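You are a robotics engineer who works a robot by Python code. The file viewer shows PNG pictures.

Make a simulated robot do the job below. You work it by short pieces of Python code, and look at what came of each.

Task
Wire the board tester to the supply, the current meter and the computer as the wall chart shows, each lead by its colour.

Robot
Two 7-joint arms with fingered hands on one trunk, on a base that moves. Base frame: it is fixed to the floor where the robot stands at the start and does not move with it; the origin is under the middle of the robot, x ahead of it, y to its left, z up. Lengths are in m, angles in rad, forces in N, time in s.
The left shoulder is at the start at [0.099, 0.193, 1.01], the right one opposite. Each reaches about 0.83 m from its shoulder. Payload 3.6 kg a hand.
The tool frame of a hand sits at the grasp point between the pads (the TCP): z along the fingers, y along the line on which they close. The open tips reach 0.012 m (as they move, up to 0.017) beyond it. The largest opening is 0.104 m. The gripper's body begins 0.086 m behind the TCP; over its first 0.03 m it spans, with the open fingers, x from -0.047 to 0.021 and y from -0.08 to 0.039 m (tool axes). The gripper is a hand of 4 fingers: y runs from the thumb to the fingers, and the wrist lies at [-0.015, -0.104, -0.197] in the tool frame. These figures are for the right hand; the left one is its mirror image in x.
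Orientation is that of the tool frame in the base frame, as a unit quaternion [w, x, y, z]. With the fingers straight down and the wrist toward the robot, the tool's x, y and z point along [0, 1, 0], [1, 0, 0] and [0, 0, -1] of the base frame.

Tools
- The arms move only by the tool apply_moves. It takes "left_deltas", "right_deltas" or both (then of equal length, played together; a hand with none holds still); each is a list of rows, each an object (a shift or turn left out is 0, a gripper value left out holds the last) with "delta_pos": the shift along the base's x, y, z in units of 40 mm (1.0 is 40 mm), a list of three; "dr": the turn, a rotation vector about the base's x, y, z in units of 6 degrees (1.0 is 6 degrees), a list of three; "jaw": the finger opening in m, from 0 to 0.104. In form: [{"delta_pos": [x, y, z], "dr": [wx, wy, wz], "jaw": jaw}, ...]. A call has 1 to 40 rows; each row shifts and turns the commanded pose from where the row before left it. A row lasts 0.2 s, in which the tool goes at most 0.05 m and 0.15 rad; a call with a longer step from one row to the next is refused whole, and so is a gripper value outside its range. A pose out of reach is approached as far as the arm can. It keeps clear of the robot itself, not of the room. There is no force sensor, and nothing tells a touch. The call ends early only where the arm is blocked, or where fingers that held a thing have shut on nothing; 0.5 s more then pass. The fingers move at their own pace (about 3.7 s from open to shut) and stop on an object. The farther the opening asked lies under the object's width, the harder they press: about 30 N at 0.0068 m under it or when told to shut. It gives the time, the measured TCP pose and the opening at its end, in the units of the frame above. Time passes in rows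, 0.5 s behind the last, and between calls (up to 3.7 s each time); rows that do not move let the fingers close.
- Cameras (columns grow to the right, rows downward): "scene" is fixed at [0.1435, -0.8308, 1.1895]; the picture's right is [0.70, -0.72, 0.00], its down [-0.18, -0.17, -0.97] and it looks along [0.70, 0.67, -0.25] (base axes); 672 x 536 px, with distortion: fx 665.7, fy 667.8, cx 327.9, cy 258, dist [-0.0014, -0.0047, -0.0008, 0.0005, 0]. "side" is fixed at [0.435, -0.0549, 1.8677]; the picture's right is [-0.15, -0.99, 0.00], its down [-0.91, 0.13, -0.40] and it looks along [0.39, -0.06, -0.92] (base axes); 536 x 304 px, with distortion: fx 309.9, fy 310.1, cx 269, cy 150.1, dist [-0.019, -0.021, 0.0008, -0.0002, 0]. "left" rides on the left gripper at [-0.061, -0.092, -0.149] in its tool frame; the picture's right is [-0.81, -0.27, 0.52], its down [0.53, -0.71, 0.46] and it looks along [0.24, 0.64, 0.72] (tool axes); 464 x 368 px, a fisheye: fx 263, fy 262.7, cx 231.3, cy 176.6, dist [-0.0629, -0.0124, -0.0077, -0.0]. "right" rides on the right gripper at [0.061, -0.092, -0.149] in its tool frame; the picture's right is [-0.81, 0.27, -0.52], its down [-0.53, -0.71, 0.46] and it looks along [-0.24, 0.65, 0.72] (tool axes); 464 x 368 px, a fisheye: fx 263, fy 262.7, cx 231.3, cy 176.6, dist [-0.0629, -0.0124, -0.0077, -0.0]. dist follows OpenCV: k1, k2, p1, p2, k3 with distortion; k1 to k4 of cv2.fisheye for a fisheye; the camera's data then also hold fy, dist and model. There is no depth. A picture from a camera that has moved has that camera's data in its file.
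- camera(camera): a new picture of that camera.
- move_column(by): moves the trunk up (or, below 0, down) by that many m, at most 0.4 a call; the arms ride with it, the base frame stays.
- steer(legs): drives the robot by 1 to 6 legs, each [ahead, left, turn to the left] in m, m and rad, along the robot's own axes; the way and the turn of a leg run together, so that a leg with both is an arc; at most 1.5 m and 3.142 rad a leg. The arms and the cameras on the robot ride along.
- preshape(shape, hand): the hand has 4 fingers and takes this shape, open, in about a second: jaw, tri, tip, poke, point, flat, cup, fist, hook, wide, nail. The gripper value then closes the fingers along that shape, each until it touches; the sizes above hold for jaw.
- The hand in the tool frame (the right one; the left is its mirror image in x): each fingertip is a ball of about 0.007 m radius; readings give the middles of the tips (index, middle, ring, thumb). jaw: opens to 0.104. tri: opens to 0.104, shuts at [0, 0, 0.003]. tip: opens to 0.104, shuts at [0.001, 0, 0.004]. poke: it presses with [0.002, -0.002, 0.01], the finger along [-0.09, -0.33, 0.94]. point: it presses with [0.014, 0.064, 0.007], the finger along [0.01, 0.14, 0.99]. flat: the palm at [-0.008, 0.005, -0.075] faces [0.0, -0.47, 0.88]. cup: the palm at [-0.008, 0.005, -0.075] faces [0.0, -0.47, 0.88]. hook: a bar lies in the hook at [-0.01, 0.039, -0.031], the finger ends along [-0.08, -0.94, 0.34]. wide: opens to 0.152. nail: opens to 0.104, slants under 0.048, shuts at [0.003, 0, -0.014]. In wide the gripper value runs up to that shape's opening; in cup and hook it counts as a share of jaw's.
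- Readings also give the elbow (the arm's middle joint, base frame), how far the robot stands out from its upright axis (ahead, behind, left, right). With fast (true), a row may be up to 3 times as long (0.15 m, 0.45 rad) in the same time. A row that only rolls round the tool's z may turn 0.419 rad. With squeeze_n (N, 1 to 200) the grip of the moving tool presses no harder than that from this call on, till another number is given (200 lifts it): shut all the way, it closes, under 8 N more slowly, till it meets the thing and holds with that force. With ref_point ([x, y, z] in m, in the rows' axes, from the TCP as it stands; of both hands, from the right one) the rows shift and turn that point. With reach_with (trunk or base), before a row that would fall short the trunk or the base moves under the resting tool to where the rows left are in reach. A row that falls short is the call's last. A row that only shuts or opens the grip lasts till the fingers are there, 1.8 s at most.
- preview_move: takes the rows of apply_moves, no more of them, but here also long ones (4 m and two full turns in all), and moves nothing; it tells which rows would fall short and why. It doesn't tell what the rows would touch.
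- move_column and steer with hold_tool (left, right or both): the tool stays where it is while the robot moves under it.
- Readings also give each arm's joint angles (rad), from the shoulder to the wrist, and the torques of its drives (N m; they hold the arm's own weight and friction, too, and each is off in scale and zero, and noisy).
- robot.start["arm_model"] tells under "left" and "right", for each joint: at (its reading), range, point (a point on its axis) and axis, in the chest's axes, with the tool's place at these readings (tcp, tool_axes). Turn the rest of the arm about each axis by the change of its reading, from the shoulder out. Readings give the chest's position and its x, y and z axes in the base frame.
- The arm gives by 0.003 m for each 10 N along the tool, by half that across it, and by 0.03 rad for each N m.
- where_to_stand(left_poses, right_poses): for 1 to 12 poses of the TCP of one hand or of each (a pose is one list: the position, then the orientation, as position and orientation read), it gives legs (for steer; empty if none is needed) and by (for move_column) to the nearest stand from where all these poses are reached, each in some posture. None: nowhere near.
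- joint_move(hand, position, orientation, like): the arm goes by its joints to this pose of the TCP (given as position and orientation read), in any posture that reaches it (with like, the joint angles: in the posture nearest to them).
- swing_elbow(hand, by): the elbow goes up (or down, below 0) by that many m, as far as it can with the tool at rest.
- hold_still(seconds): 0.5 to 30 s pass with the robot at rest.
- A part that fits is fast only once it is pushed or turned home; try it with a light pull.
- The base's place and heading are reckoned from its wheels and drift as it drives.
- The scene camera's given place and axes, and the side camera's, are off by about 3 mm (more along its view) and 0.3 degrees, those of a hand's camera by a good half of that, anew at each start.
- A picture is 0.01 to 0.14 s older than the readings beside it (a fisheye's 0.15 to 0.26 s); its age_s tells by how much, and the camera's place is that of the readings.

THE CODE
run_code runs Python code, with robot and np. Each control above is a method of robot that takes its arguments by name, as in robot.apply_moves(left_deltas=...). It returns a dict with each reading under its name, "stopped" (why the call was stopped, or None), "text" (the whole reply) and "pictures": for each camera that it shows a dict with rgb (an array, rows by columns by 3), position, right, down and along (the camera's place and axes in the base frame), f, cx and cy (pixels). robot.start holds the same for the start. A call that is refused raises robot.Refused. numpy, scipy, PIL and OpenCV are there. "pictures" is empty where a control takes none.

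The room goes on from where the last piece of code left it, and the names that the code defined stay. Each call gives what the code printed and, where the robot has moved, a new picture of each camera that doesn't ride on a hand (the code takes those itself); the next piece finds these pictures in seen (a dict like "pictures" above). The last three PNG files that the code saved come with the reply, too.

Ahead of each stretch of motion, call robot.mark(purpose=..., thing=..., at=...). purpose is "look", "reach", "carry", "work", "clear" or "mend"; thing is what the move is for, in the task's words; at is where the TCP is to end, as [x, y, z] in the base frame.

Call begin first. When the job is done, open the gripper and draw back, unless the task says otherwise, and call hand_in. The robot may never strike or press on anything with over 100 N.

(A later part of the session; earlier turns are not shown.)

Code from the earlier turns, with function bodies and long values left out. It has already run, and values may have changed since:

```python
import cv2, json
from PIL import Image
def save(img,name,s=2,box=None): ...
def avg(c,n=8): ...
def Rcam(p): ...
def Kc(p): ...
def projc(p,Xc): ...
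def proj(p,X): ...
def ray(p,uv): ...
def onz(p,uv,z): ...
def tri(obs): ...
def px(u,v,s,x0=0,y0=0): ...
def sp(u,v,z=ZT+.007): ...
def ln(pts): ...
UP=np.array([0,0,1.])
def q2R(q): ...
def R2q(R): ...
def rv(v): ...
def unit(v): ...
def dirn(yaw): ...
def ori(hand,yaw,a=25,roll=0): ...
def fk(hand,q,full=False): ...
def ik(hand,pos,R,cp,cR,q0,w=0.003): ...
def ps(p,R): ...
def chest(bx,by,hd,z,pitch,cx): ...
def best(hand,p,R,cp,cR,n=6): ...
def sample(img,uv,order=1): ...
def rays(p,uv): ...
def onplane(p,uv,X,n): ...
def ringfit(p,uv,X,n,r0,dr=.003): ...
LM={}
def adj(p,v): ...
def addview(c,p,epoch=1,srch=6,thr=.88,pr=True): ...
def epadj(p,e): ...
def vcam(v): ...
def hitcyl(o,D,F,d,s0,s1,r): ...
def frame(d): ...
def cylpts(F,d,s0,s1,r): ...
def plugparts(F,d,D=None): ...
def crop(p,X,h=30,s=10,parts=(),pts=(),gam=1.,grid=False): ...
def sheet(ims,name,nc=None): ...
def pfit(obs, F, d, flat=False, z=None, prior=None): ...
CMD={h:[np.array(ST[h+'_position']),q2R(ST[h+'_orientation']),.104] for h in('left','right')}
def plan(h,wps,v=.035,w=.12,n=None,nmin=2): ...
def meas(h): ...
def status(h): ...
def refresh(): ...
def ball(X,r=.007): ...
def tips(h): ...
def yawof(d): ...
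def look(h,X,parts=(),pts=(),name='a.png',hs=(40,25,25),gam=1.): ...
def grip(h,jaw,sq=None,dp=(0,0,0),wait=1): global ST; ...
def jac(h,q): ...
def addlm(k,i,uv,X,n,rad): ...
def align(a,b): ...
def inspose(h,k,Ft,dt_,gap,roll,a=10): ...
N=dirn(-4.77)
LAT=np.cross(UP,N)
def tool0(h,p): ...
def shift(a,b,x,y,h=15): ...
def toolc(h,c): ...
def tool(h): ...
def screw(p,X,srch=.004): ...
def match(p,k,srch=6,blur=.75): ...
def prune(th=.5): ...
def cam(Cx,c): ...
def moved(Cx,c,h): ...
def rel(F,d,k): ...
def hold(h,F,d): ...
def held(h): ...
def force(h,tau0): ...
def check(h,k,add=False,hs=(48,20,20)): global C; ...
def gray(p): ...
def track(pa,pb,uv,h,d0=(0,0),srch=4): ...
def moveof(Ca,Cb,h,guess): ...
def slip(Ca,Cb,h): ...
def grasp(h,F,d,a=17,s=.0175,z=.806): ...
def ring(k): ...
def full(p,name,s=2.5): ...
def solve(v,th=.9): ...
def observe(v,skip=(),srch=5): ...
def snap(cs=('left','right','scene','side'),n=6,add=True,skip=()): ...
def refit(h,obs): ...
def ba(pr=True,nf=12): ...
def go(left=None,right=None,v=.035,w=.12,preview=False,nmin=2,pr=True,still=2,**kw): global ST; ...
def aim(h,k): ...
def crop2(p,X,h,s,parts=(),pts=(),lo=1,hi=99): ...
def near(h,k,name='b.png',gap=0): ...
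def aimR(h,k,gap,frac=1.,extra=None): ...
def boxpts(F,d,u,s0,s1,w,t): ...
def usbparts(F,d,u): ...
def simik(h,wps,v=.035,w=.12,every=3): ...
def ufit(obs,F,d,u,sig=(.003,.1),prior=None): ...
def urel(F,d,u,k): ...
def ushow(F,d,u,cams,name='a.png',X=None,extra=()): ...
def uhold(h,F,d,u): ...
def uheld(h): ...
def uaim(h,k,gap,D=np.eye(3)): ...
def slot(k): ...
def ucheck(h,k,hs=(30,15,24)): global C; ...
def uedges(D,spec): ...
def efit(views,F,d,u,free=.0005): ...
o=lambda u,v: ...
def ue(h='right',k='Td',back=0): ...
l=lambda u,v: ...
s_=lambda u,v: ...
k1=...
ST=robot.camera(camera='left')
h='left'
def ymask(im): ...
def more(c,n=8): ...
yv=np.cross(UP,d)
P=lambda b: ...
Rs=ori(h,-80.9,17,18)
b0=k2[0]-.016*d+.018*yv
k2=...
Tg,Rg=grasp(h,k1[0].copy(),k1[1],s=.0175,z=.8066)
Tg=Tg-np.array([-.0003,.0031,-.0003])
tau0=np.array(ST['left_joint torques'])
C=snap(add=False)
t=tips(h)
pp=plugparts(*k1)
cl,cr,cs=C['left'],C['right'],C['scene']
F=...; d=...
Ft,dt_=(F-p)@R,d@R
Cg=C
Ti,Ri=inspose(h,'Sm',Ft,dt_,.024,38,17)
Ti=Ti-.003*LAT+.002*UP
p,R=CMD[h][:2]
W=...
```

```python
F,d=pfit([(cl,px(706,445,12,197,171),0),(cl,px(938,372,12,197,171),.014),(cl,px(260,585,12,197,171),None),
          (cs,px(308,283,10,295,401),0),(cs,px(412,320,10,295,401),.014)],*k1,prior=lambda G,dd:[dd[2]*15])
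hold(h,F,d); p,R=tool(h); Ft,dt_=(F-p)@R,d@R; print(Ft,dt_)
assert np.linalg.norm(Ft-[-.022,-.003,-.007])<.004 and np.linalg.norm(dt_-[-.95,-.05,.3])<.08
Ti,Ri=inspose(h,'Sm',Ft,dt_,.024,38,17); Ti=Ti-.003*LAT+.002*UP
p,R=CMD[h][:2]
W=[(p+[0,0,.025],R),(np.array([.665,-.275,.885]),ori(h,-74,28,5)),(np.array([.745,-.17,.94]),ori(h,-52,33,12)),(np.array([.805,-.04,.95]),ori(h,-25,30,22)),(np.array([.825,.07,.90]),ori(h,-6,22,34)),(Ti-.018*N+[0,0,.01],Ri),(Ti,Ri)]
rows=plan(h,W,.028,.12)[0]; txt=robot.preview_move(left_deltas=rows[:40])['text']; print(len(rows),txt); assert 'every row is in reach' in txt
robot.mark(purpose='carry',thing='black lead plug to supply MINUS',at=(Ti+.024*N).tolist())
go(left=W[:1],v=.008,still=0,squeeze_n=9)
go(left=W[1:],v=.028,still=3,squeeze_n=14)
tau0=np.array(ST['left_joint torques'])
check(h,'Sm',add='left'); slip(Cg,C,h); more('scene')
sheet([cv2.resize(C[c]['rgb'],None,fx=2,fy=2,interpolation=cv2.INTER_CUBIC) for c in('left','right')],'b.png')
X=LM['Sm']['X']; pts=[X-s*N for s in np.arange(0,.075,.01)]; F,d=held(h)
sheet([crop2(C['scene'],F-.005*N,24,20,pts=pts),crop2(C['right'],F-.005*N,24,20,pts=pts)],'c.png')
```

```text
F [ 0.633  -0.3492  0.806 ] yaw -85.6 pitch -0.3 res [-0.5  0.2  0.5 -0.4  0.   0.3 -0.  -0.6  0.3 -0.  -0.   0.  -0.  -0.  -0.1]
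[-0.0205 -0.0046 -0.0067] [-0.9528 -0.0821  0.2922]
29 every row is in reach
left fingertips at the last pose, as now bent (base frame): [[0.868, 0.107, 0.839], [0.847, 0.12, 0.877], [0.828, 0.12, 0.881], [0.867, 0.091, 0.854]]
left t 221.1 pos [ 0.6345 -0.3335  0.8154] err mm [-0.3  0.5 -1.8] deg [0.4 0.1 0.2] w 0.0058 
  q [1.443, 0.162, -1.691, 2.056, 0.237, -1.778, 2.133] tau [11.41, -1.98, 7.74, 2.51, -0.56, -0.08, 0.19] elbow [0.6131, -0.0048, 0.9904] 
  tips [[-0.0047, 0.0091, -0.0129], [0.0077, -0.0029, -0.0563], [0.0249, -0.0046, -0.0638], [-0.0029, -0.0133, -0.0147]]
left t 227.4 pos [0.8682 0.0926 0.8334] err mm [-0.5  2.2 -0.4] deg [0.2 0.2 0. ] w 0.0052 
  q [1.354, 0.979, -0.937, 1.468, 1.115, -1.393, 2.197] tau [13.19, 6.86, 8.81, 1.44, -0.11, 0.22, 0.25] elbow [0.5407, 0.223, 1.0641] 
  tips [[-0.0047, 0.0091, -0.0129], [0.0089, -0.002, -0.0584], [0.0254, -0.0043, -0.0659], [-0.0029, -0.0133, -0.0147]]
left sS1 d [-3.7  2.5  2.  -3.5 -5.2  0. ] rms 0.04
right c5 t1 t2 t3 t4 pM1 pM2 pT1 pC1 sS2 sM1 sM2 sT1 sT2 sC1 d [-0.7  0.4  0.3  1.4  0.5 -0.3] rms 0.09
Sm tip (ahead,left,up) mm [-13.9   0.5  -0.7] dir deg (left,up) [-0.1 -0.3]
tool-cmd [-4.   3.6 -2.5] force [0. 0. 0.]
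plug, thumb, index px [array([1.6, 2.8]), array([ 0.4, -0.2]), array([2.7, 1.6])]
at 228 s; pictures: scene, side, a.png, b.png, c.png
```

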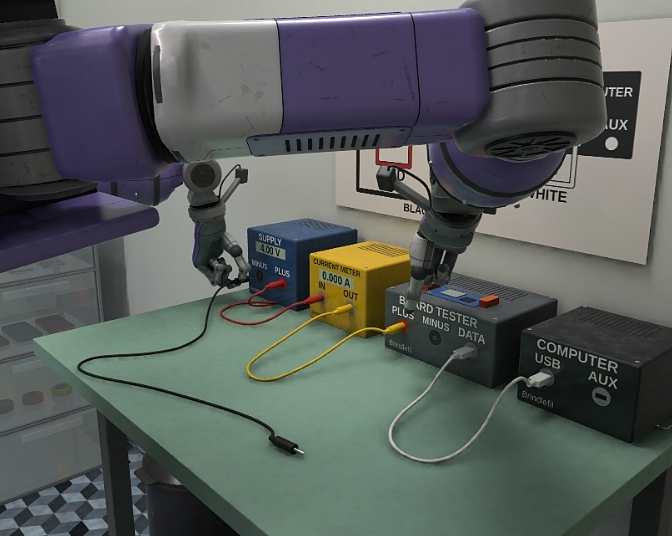

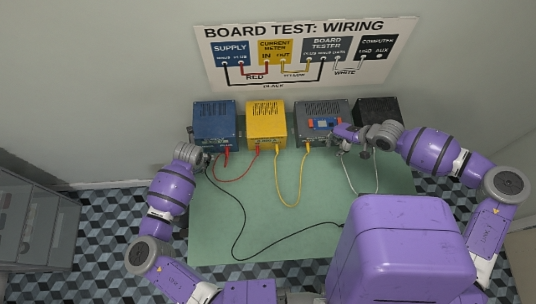

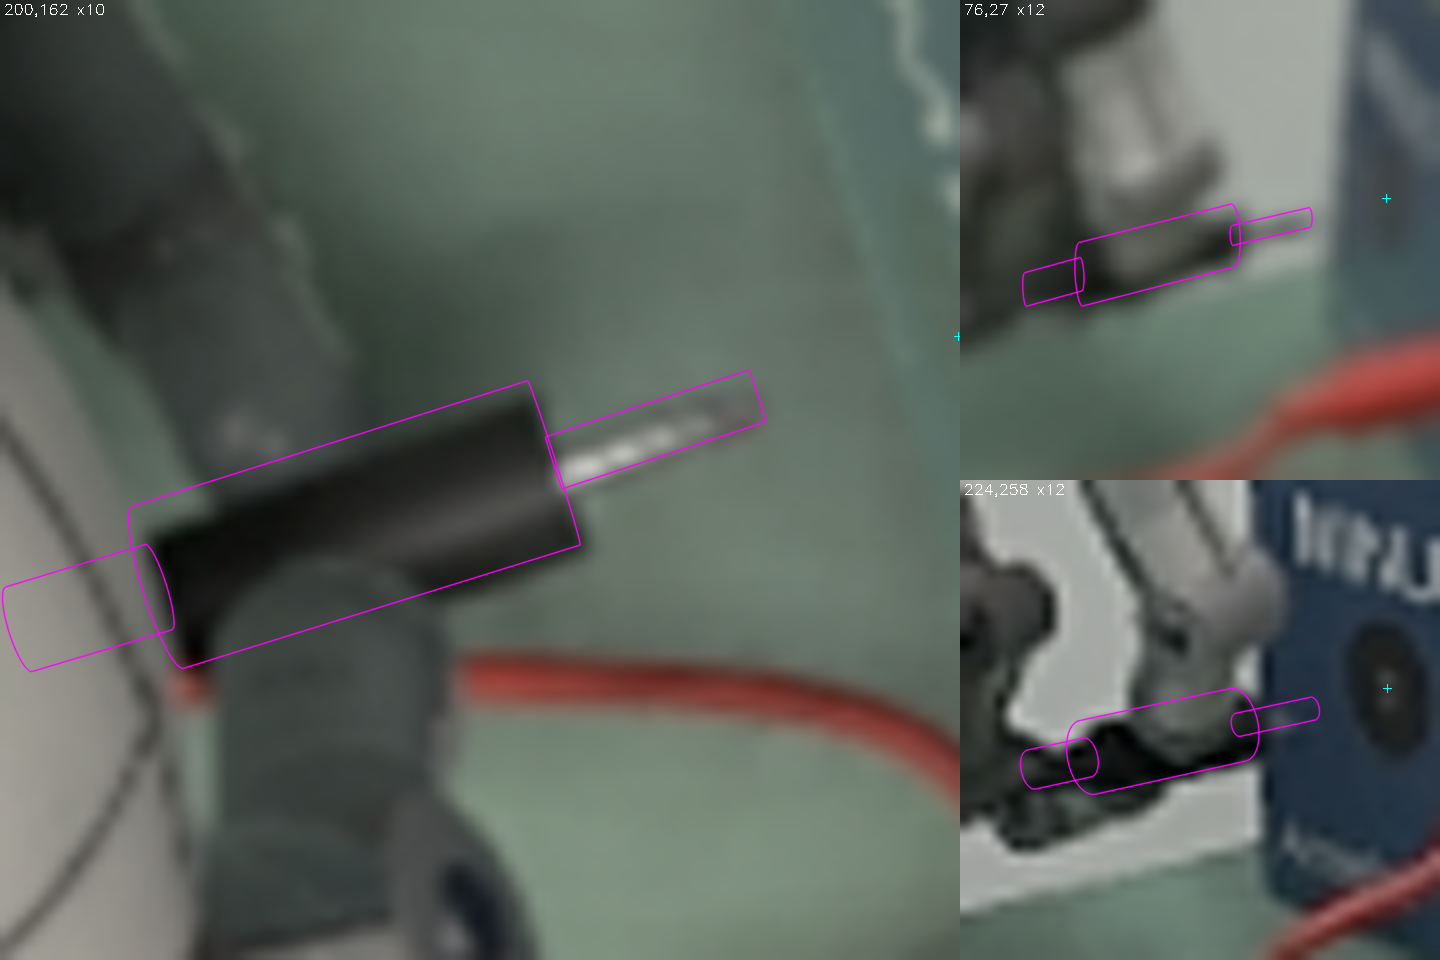

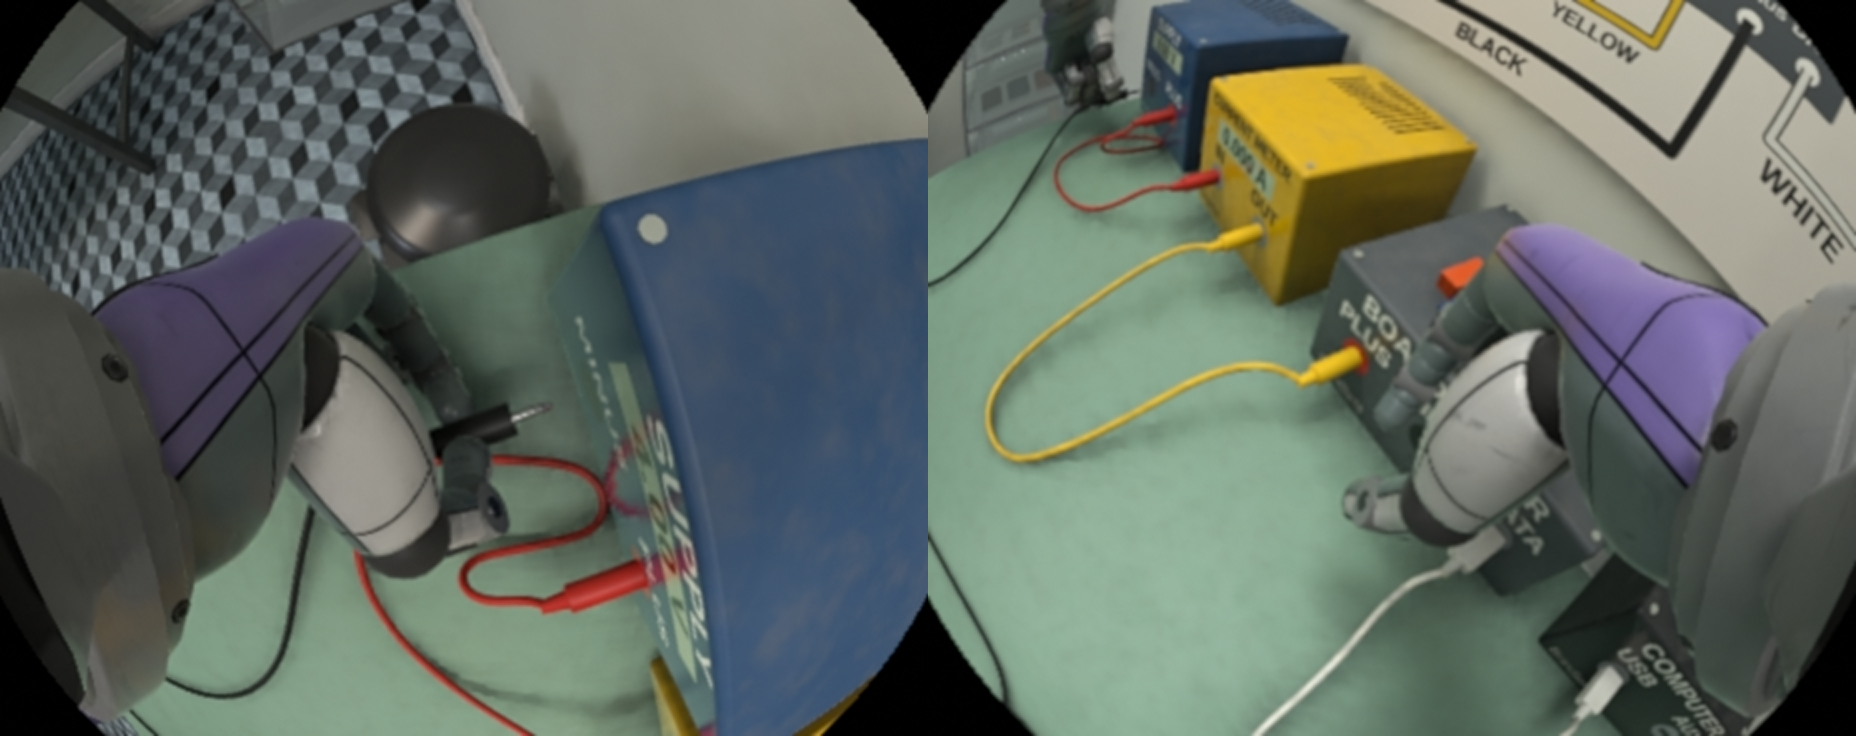

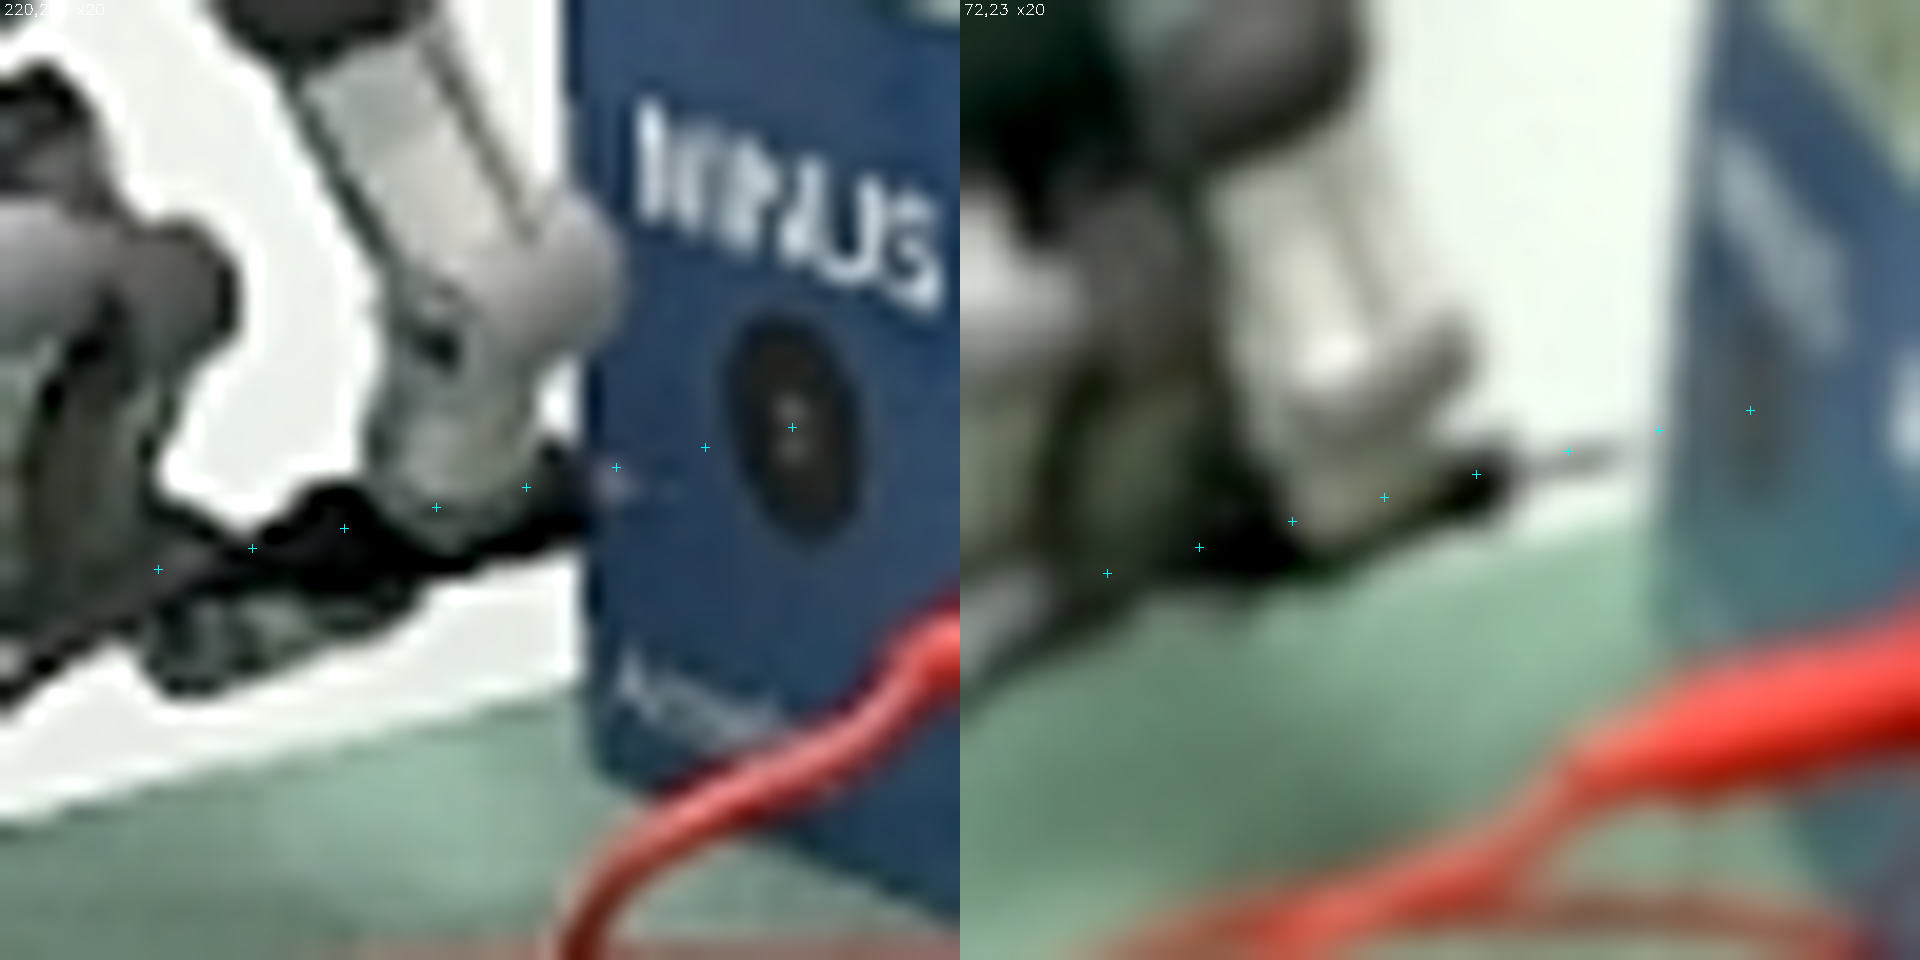

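```python
cl,cr,cs=C['left'],C['right'],C['scene']
def rect(c,X0,w=.07,hh=.07,s=7000):
    u=np.linspace(w,-w,int(2*w*s)); v=np.linspace(hh,-.02,int((hh+.02)*s)); U,Vv=np.meshgrid(u,v)
    Q=X0+U[...,None]*LAT+Vv[...,None]*UP; m=proj(c,Q.reshape(-1,3)).reshape(U.shape+(2,)).astype(np.float32)
    im=cv2.remap(c['rgb'],m[...,0],m[...,1],cv2.INTER_CUBIC); a,b=np.percentile(im,[1,99]); im=np.clip((im-a)/(b-a)*255,0,255).astype(np.uint8)
    for x in np.arange(-.06,.061,.02): cv2.line(im,(int((w+x)*s),0),(int((w+x)*s),im.shape[0]),(0,255,255),1)
    return im
sheet([rect(cl,X),rect(cs,X)],'a.png',nc=1)
Image.fromarray(crop(cl,LM['Sp']['X']-.015*N,40,10,plugparts(LM['Sp']['X'],N)[::2])).save('b.png')
print(proj(cs,F-.005*N)-24)
F,d=pfit([(cl,px(562,474,10,200,162),0),(cl,px(762,404,10,200,162),.014),(cl,px(180,615,10,200,162),None),
  (cs,px(550,494,20,220,254),None),(cs,px(615,484,20,220,254),None),(cs,px(335,541,20,220,254),None),
  (cr,px(610,463,20,72,23),None),(cr,px(650,453,20,72,23),None),(cr,px(530,476,20,72,23),None)],*held(h),prior=lambda G,dd:[(dd[2]+.005)*10])
hold(h,F,d); rel(F,d,'Sm'); p,R=tool(h); print((F-p)@R,d@R)
```

```text
[220.4019 254.4114]
F [0.8836 0.0968 0.8426] yaw -2.6 pitch -1.0 res [ 0.1  0.3 -0.  -0.2 -0.1  0.  -0.2  0.  -0.  -0.   0.3  0.  -0.  -0.   0.  -0.  -0.1]
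Sm tip (ahead,left,up) mm [-13.6  -0.1  -1.2] dir deg (left,up) [ 2.2 -1. ]
[-0.0204 -0.0053 -0.0057] [-0.9591 -0.0441  0.2795]
at 228 s; pictures: a.png, b.png
```

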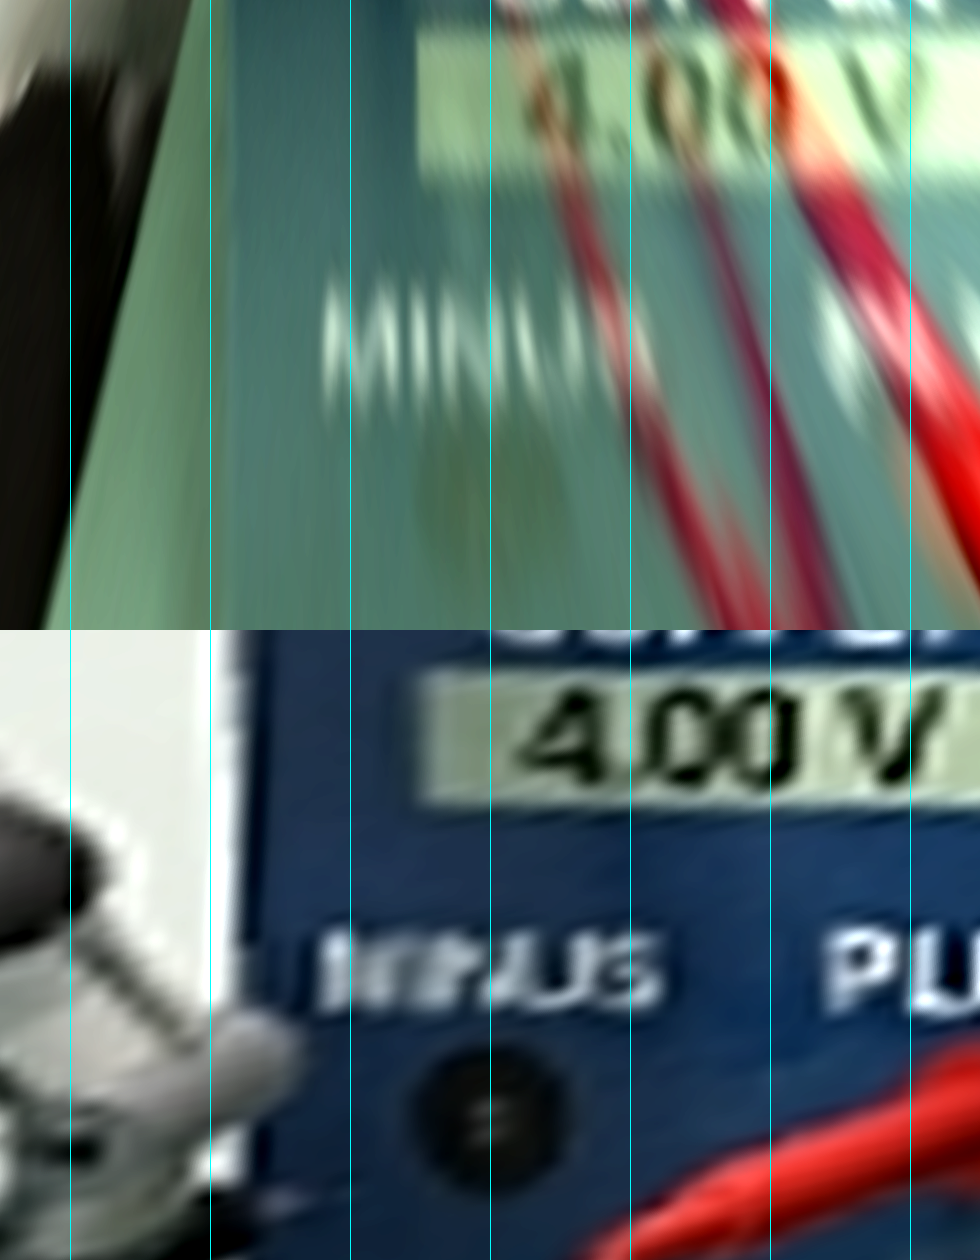

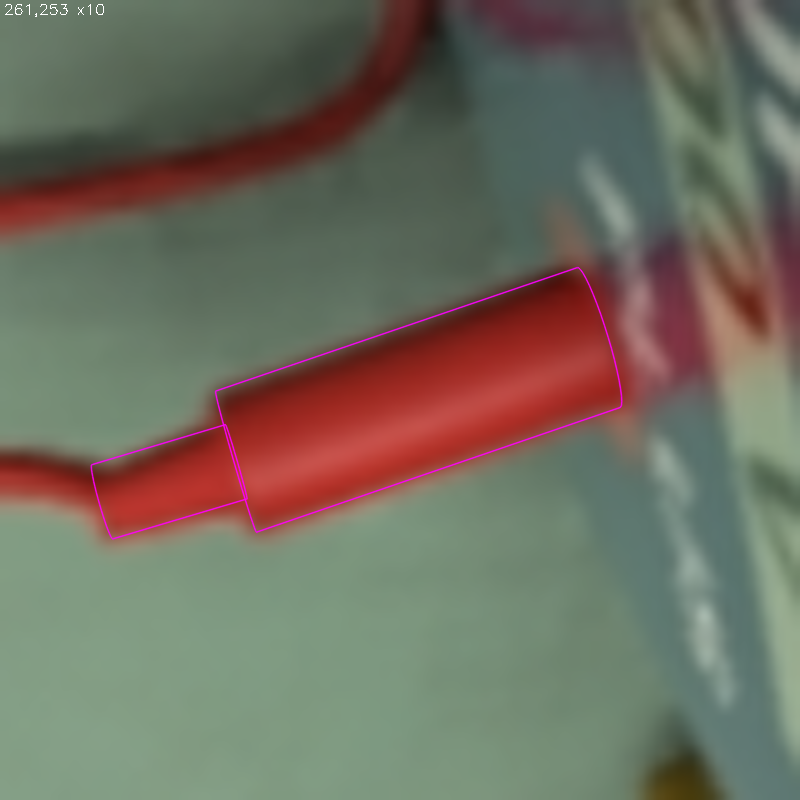

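```python
T,R=aimR(h,'Sm',.0022); T=T-.0003*LAT
go(left=[(T,R)],v=.005,w=.05,still=3,squeeze_n=16)
C0=C
tau0=np.array(ST['left_joint torques'])
check(h,'Sm'); slip(C0,C,h); more('scene'); near(h,'Sm','c.png')
F,d=held(h); sheet([crop2(C['scene'],F-.005*N,24,20,pts=pts),crop(C['left'],LM['Sp']['X']-.015*N,40,10,plugparts(LM['Sp']['X'],N)[::2])],'b.png')
```

```text
left t 229.2 pos [0.8785 0.0928 0.8341] err mm [-1.6  2.4 -0.5] deg [-0.1  0.1  0.1] w 0.0049 
  q [1.37, 0.953, -0.932, 1.415, 1.115, -1.374, 2.129] tau [13.68, 7.19, 8.45, 1.44, -0.09, 0.18, 0.23] elbow [0.5411, 0.2188, 1.0603] 
  tips [[-0.0047, 0.0091, -0.0129], [0.0089, -0.002, -0.0584], [0.0254, -0.0043, -0.0659], [-0.0029, -0.0133, -0.0147]]
left sS1 d [-2.3  0.9  0.8 -1.3 -3.  -0.3] rms 0.02
right c5 t1 t2 t3 t4 pM1 pM2 pT1 pC1 sS2 sM1 sM2 sT1 sT2 sC1 d [-0.6  0.5  0.4  1.4  0.5 -0.3] rms 0.10
Sm tip (ahead,left,up) mm [-1.9 -1.3  1. ] dir deg (left,up) [0.1 0.1]
tool-cmd [-3.4  2.6 -1.7] force [0. 0. 0.]
plug, thumb, index px [array([-0. , -0.2]), array([-0.1, -0.1]), array([-0.1,  0.3])]
at 229 s; pictures: scene, side, a.png, c.png, b.png
```

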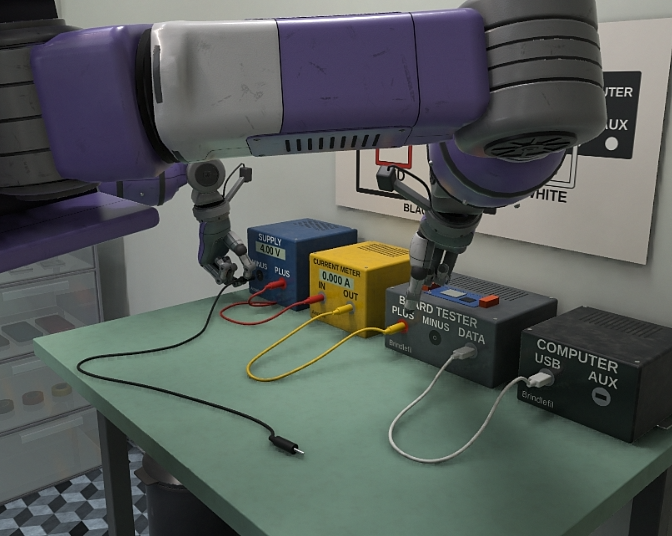

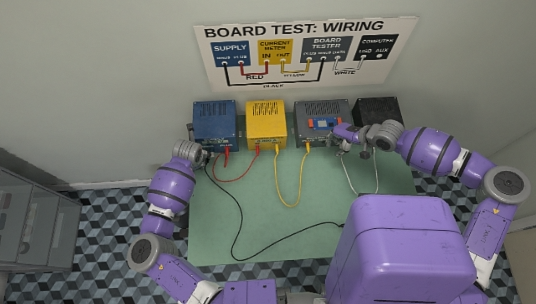

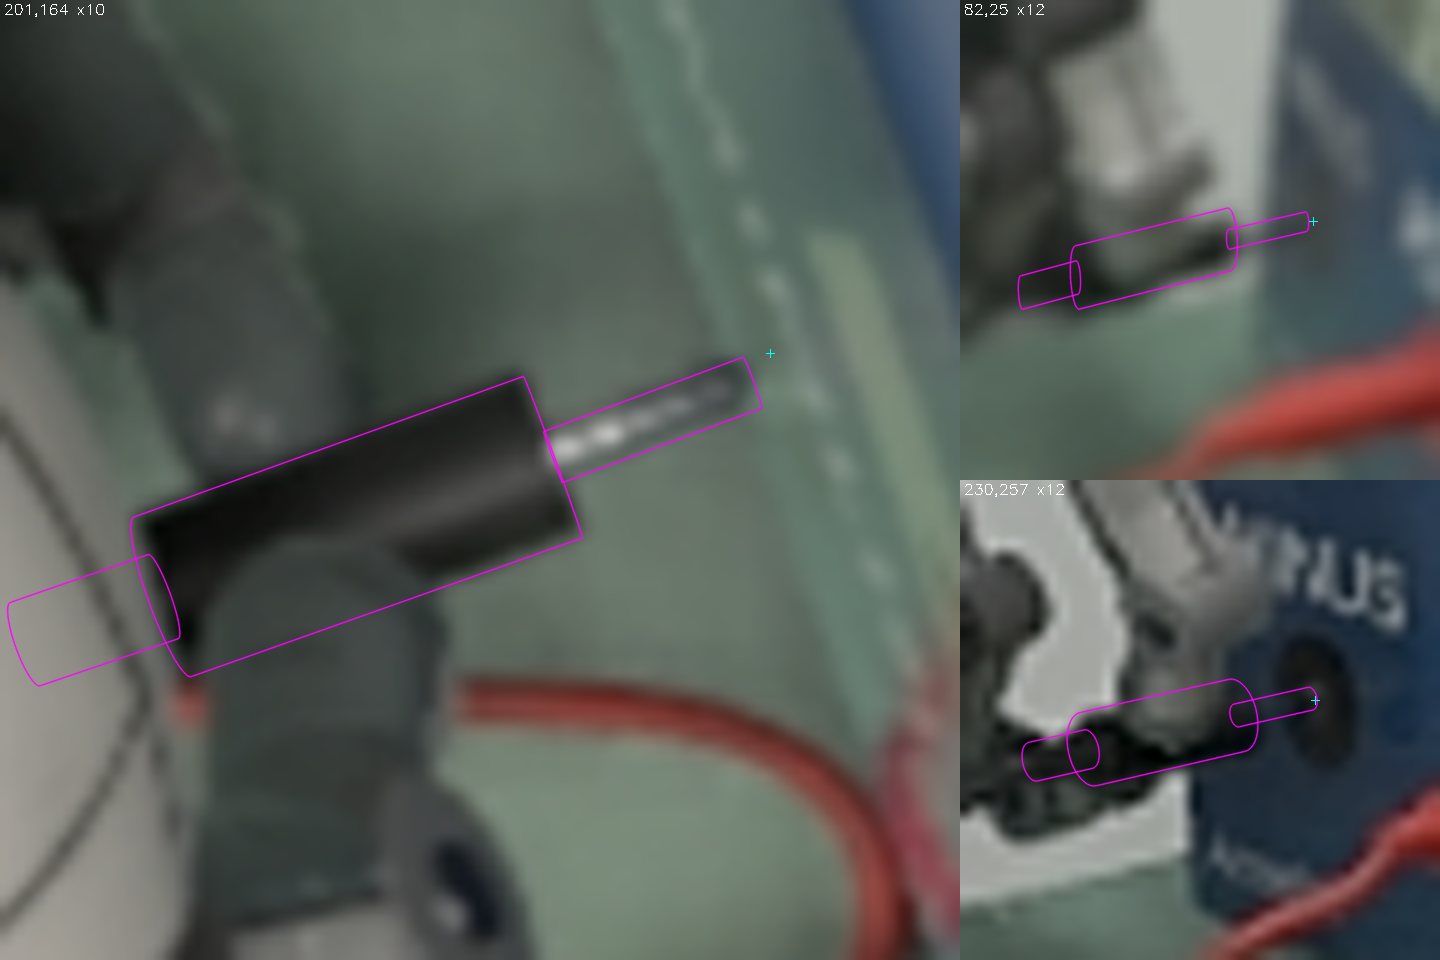

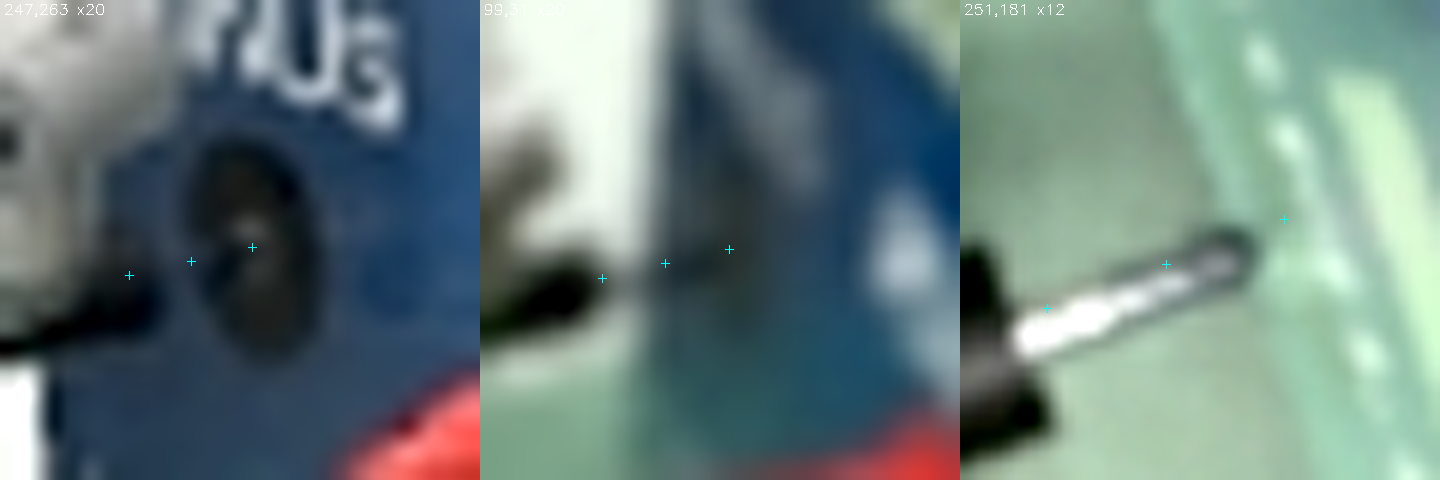

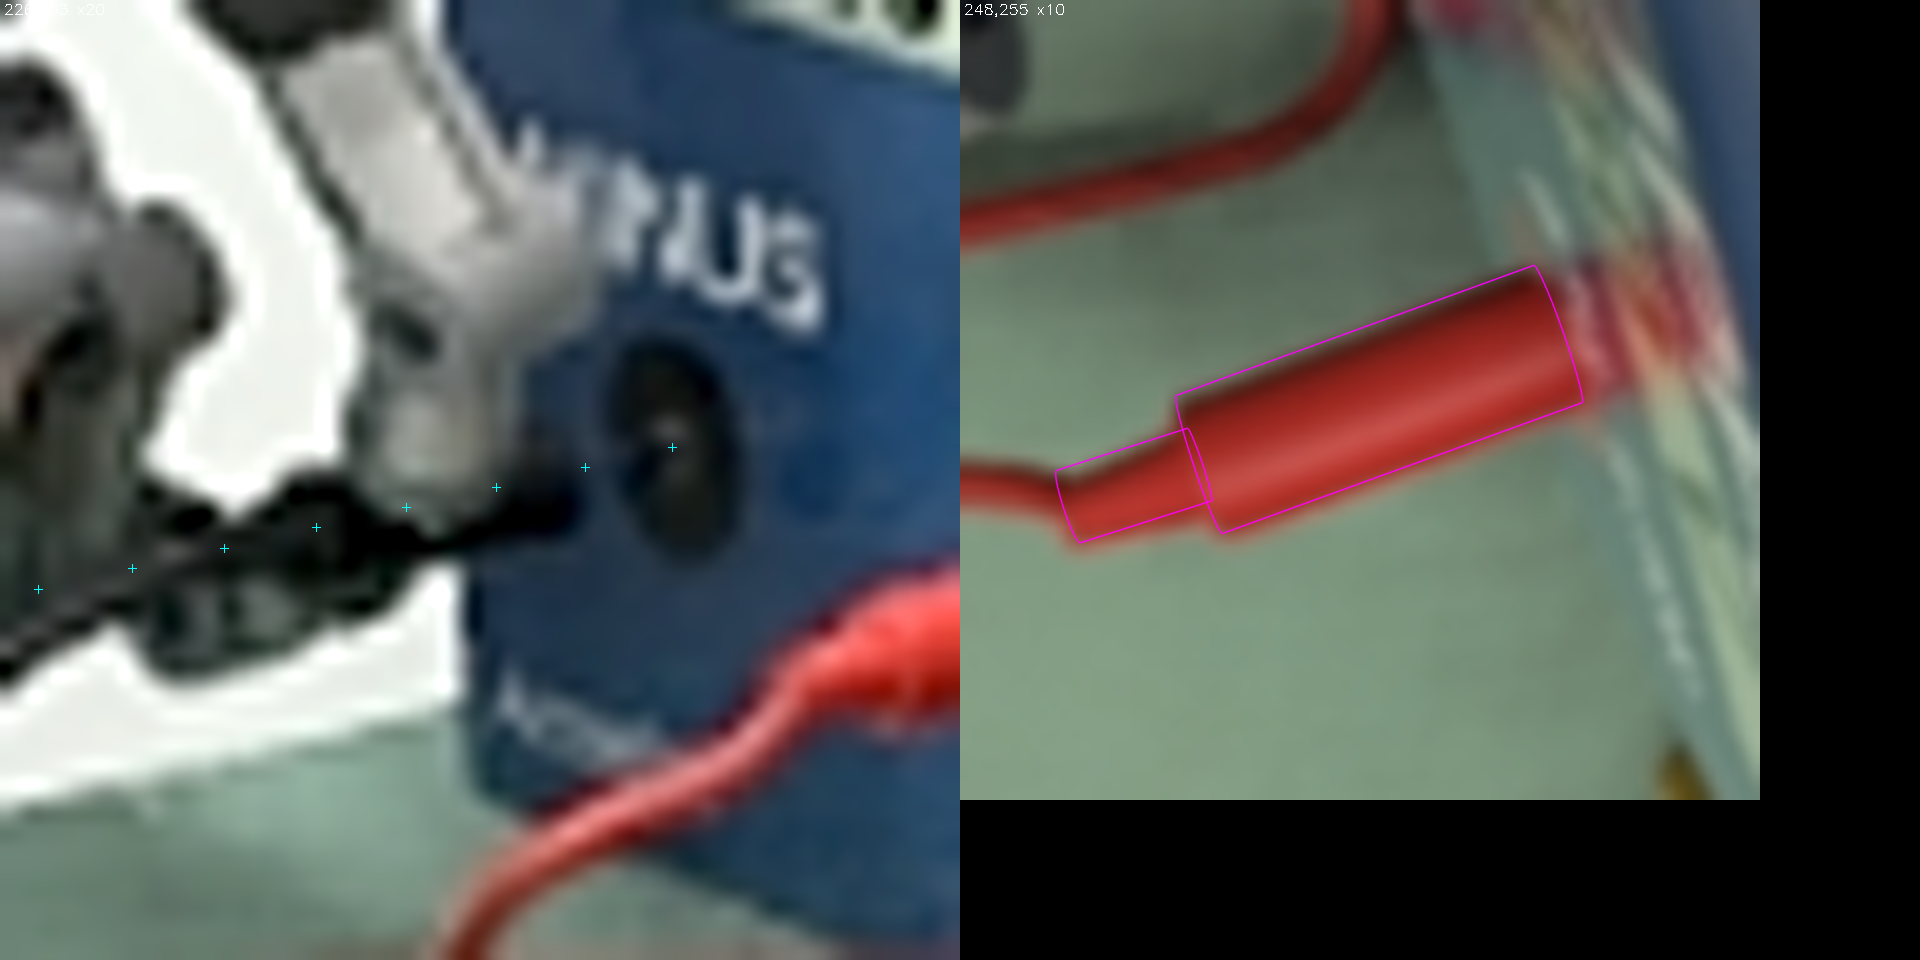

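```python
T0=CMD[h][0]+.0019*N+.0005*LAT-.0001*UP
robot.mark(purpose='work',thing='black lead plug into supply MINUS',at=(T0+.0215*N).tolist())
C0=C
go(left=[(T0+.0055*N,None)],v=.003)
check(h,'Sm'); slip(C0,C,h); more('scene'); near(h,'Sm','c.png')
```

```text
left t 230.9 pos [0.8855 0.092  0.8349] err mm [-2.   1.8  0.4] deg [-0.1  0.2  0.2] w 0.0053 
  q [1.382, 0.932, -0.934, 1.382, 1.11, -1.377, 2.114] tau [14.79, 6.12, 9.07, 1.51, -0.07, 0.9, 0.26] elbow [0.5484, 0.2145, 1.058] 
  tips [[-0.004, 0.0085, -0.0125], [0.0089, -0.002, -0.0584], [0.0254, -0.0043, -0.0659], [-0.0031, -0.0127, -0.0157]]
left sS1 d [-2.3  2.2  0.8 -2.8 -2.9 -0.1] rms 0.03
right c5 t1 t2 t3 t4 pM1 pM2 pT1 pC1 sS2 sM1 sM2 sT1 sT2 sC1 d [-0.5  0.8 -0.1 -1.   1.3 -0. ] rms 0.09
Sm tip (ahead,left,up) mm [ 4.2 -0.9 -1. ] dir deg (left,up) [ 0.2 -0.1]
tool-cmd [-4.7  2.5 -3.4] force [-3.3  1.1  0.3]
plug, thumb, index px [array([-1. , -0.6]), array([-1.1, -0.5]), array([ 0.6, -0.2])]
at 231 s; pictures: scene, side, a.png, c.png
```

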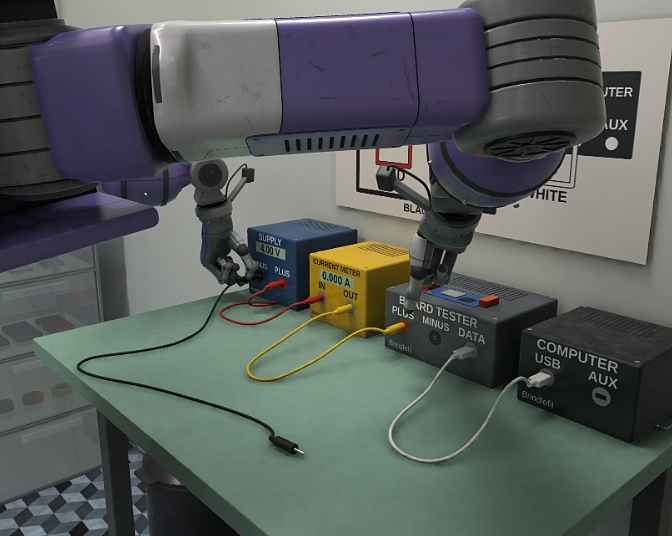

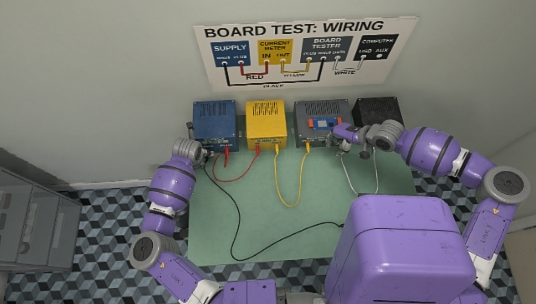

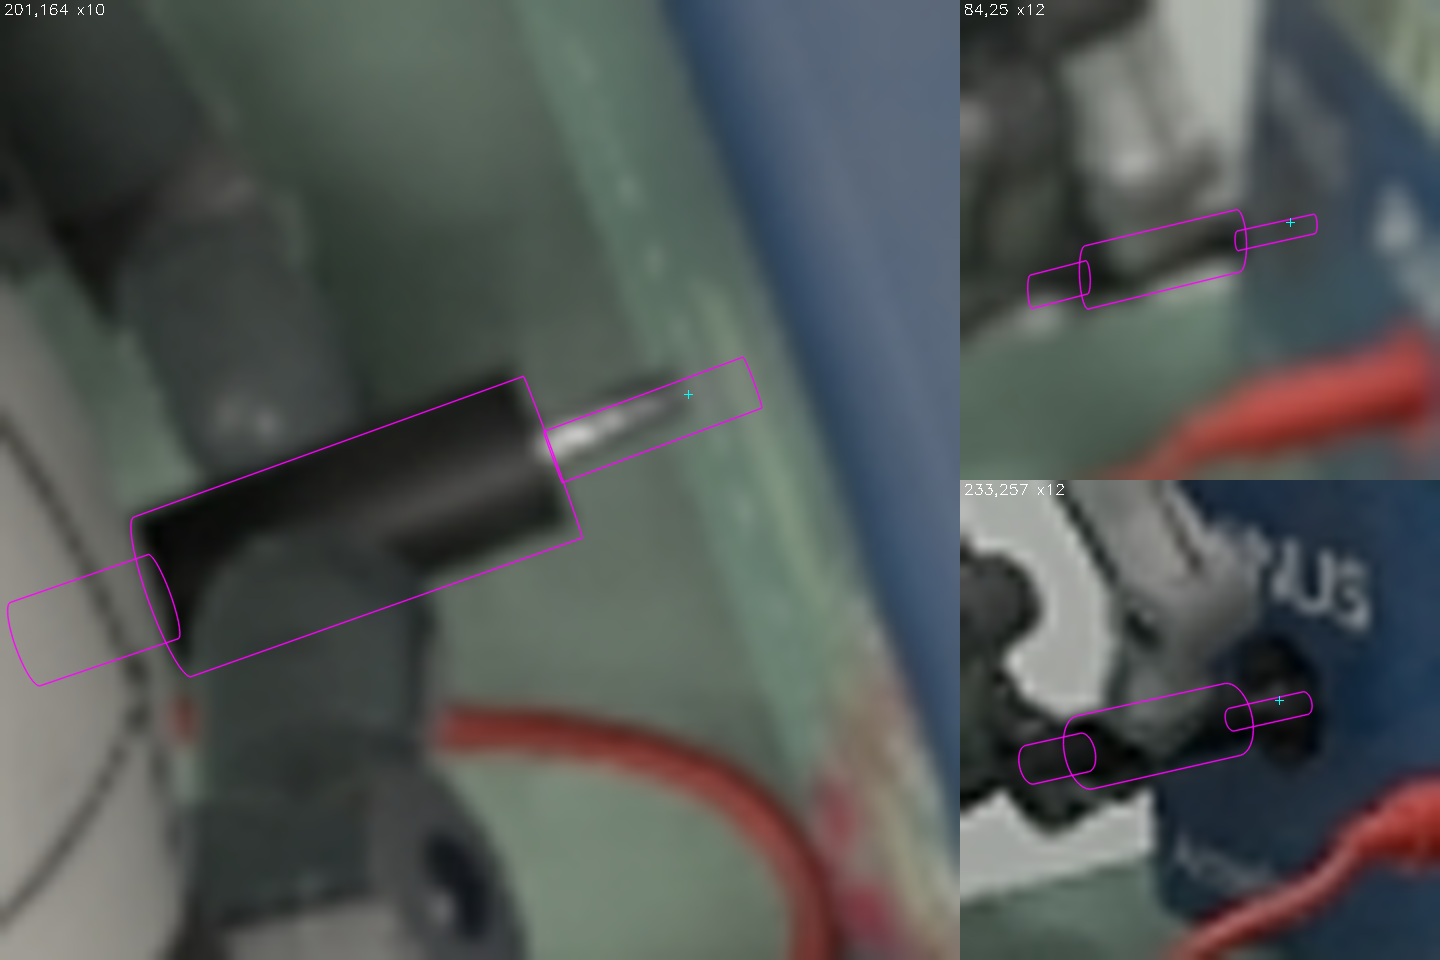

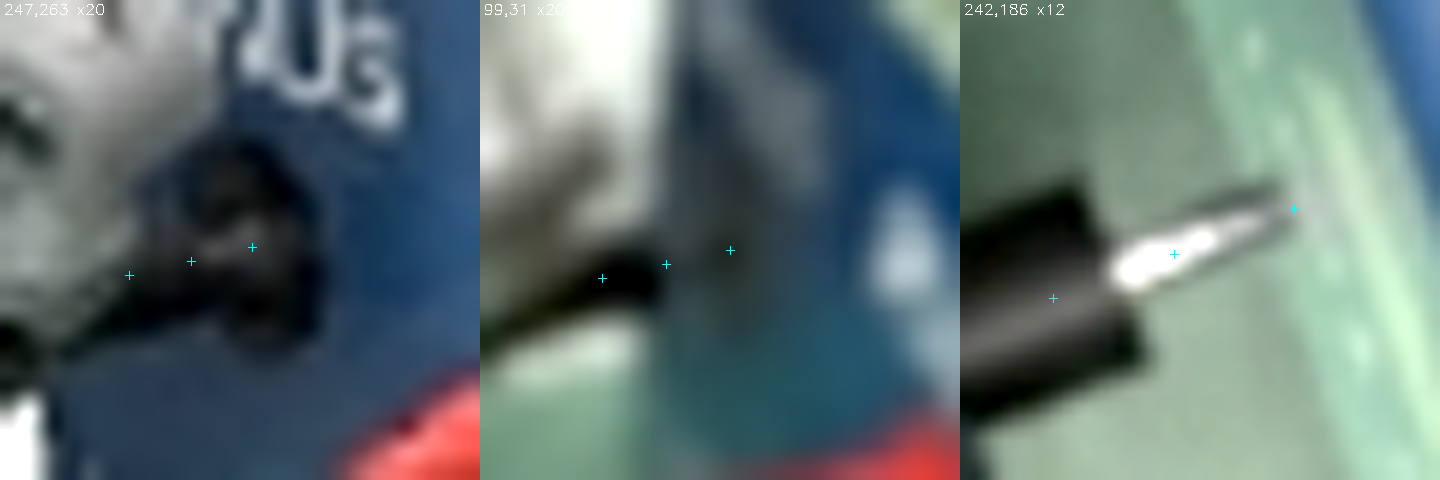

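```python
T0=T0+.0006*LAT
C0=C
go(left=[(T0+.0215*N,None)],v=.004)
check(h,'Sm'); slip(C0,C,h); more('scene'); near(h,'Sm','c.png')
```

```text
left t 233.0 pos [0.8972 0.0915 0.8353] err mm [-6.3  2.   0.8] deg [0.1 0.3 0.1] w 0.0053 
  q [1.412, 0.888, -0.934, 1.304, 1.101, -1.382, 2.075] tau [18.15, 6.22, 11.22, 1.58, -0.96, 2.55, 0.57] elbow [0.5566, 0.2055, 1.0571] 
  tips [[-0.0042, 0.0077, -0.0136], [0.0089, -0.002, -0.0584], [0.0254, -0.0043, -0.0659], [-0.0009, -0.0127, -0.0159]]
left sS1 d [-3.   1.3  0.3 -1.7 -3.8 -0.4] rms 0.03
right c5 t1 t2 t3 t4 pM1 pM2 pT1 pC1 pC2 sS2 sM1 sM2 sT1 sT2 sC1 d [ 0.4  1.5  0.1  0.4  1.1 -0.6] rms 0.13
Sm tip (ahead,left,up) mm [16.1  0.1  2.7] dir deg (left,up) [ 0.1 -0. ]
tool-cmd [-8.9  2.9  0.2] force [-11.6  -0.6  -1.1]
plug, thumb, index px [array([-8.5,  4.1]), array([-1.5,  1.2]), array([-0.9,  0.3])]
at 233 s; pictures: scene, side, a.png, c.png
```

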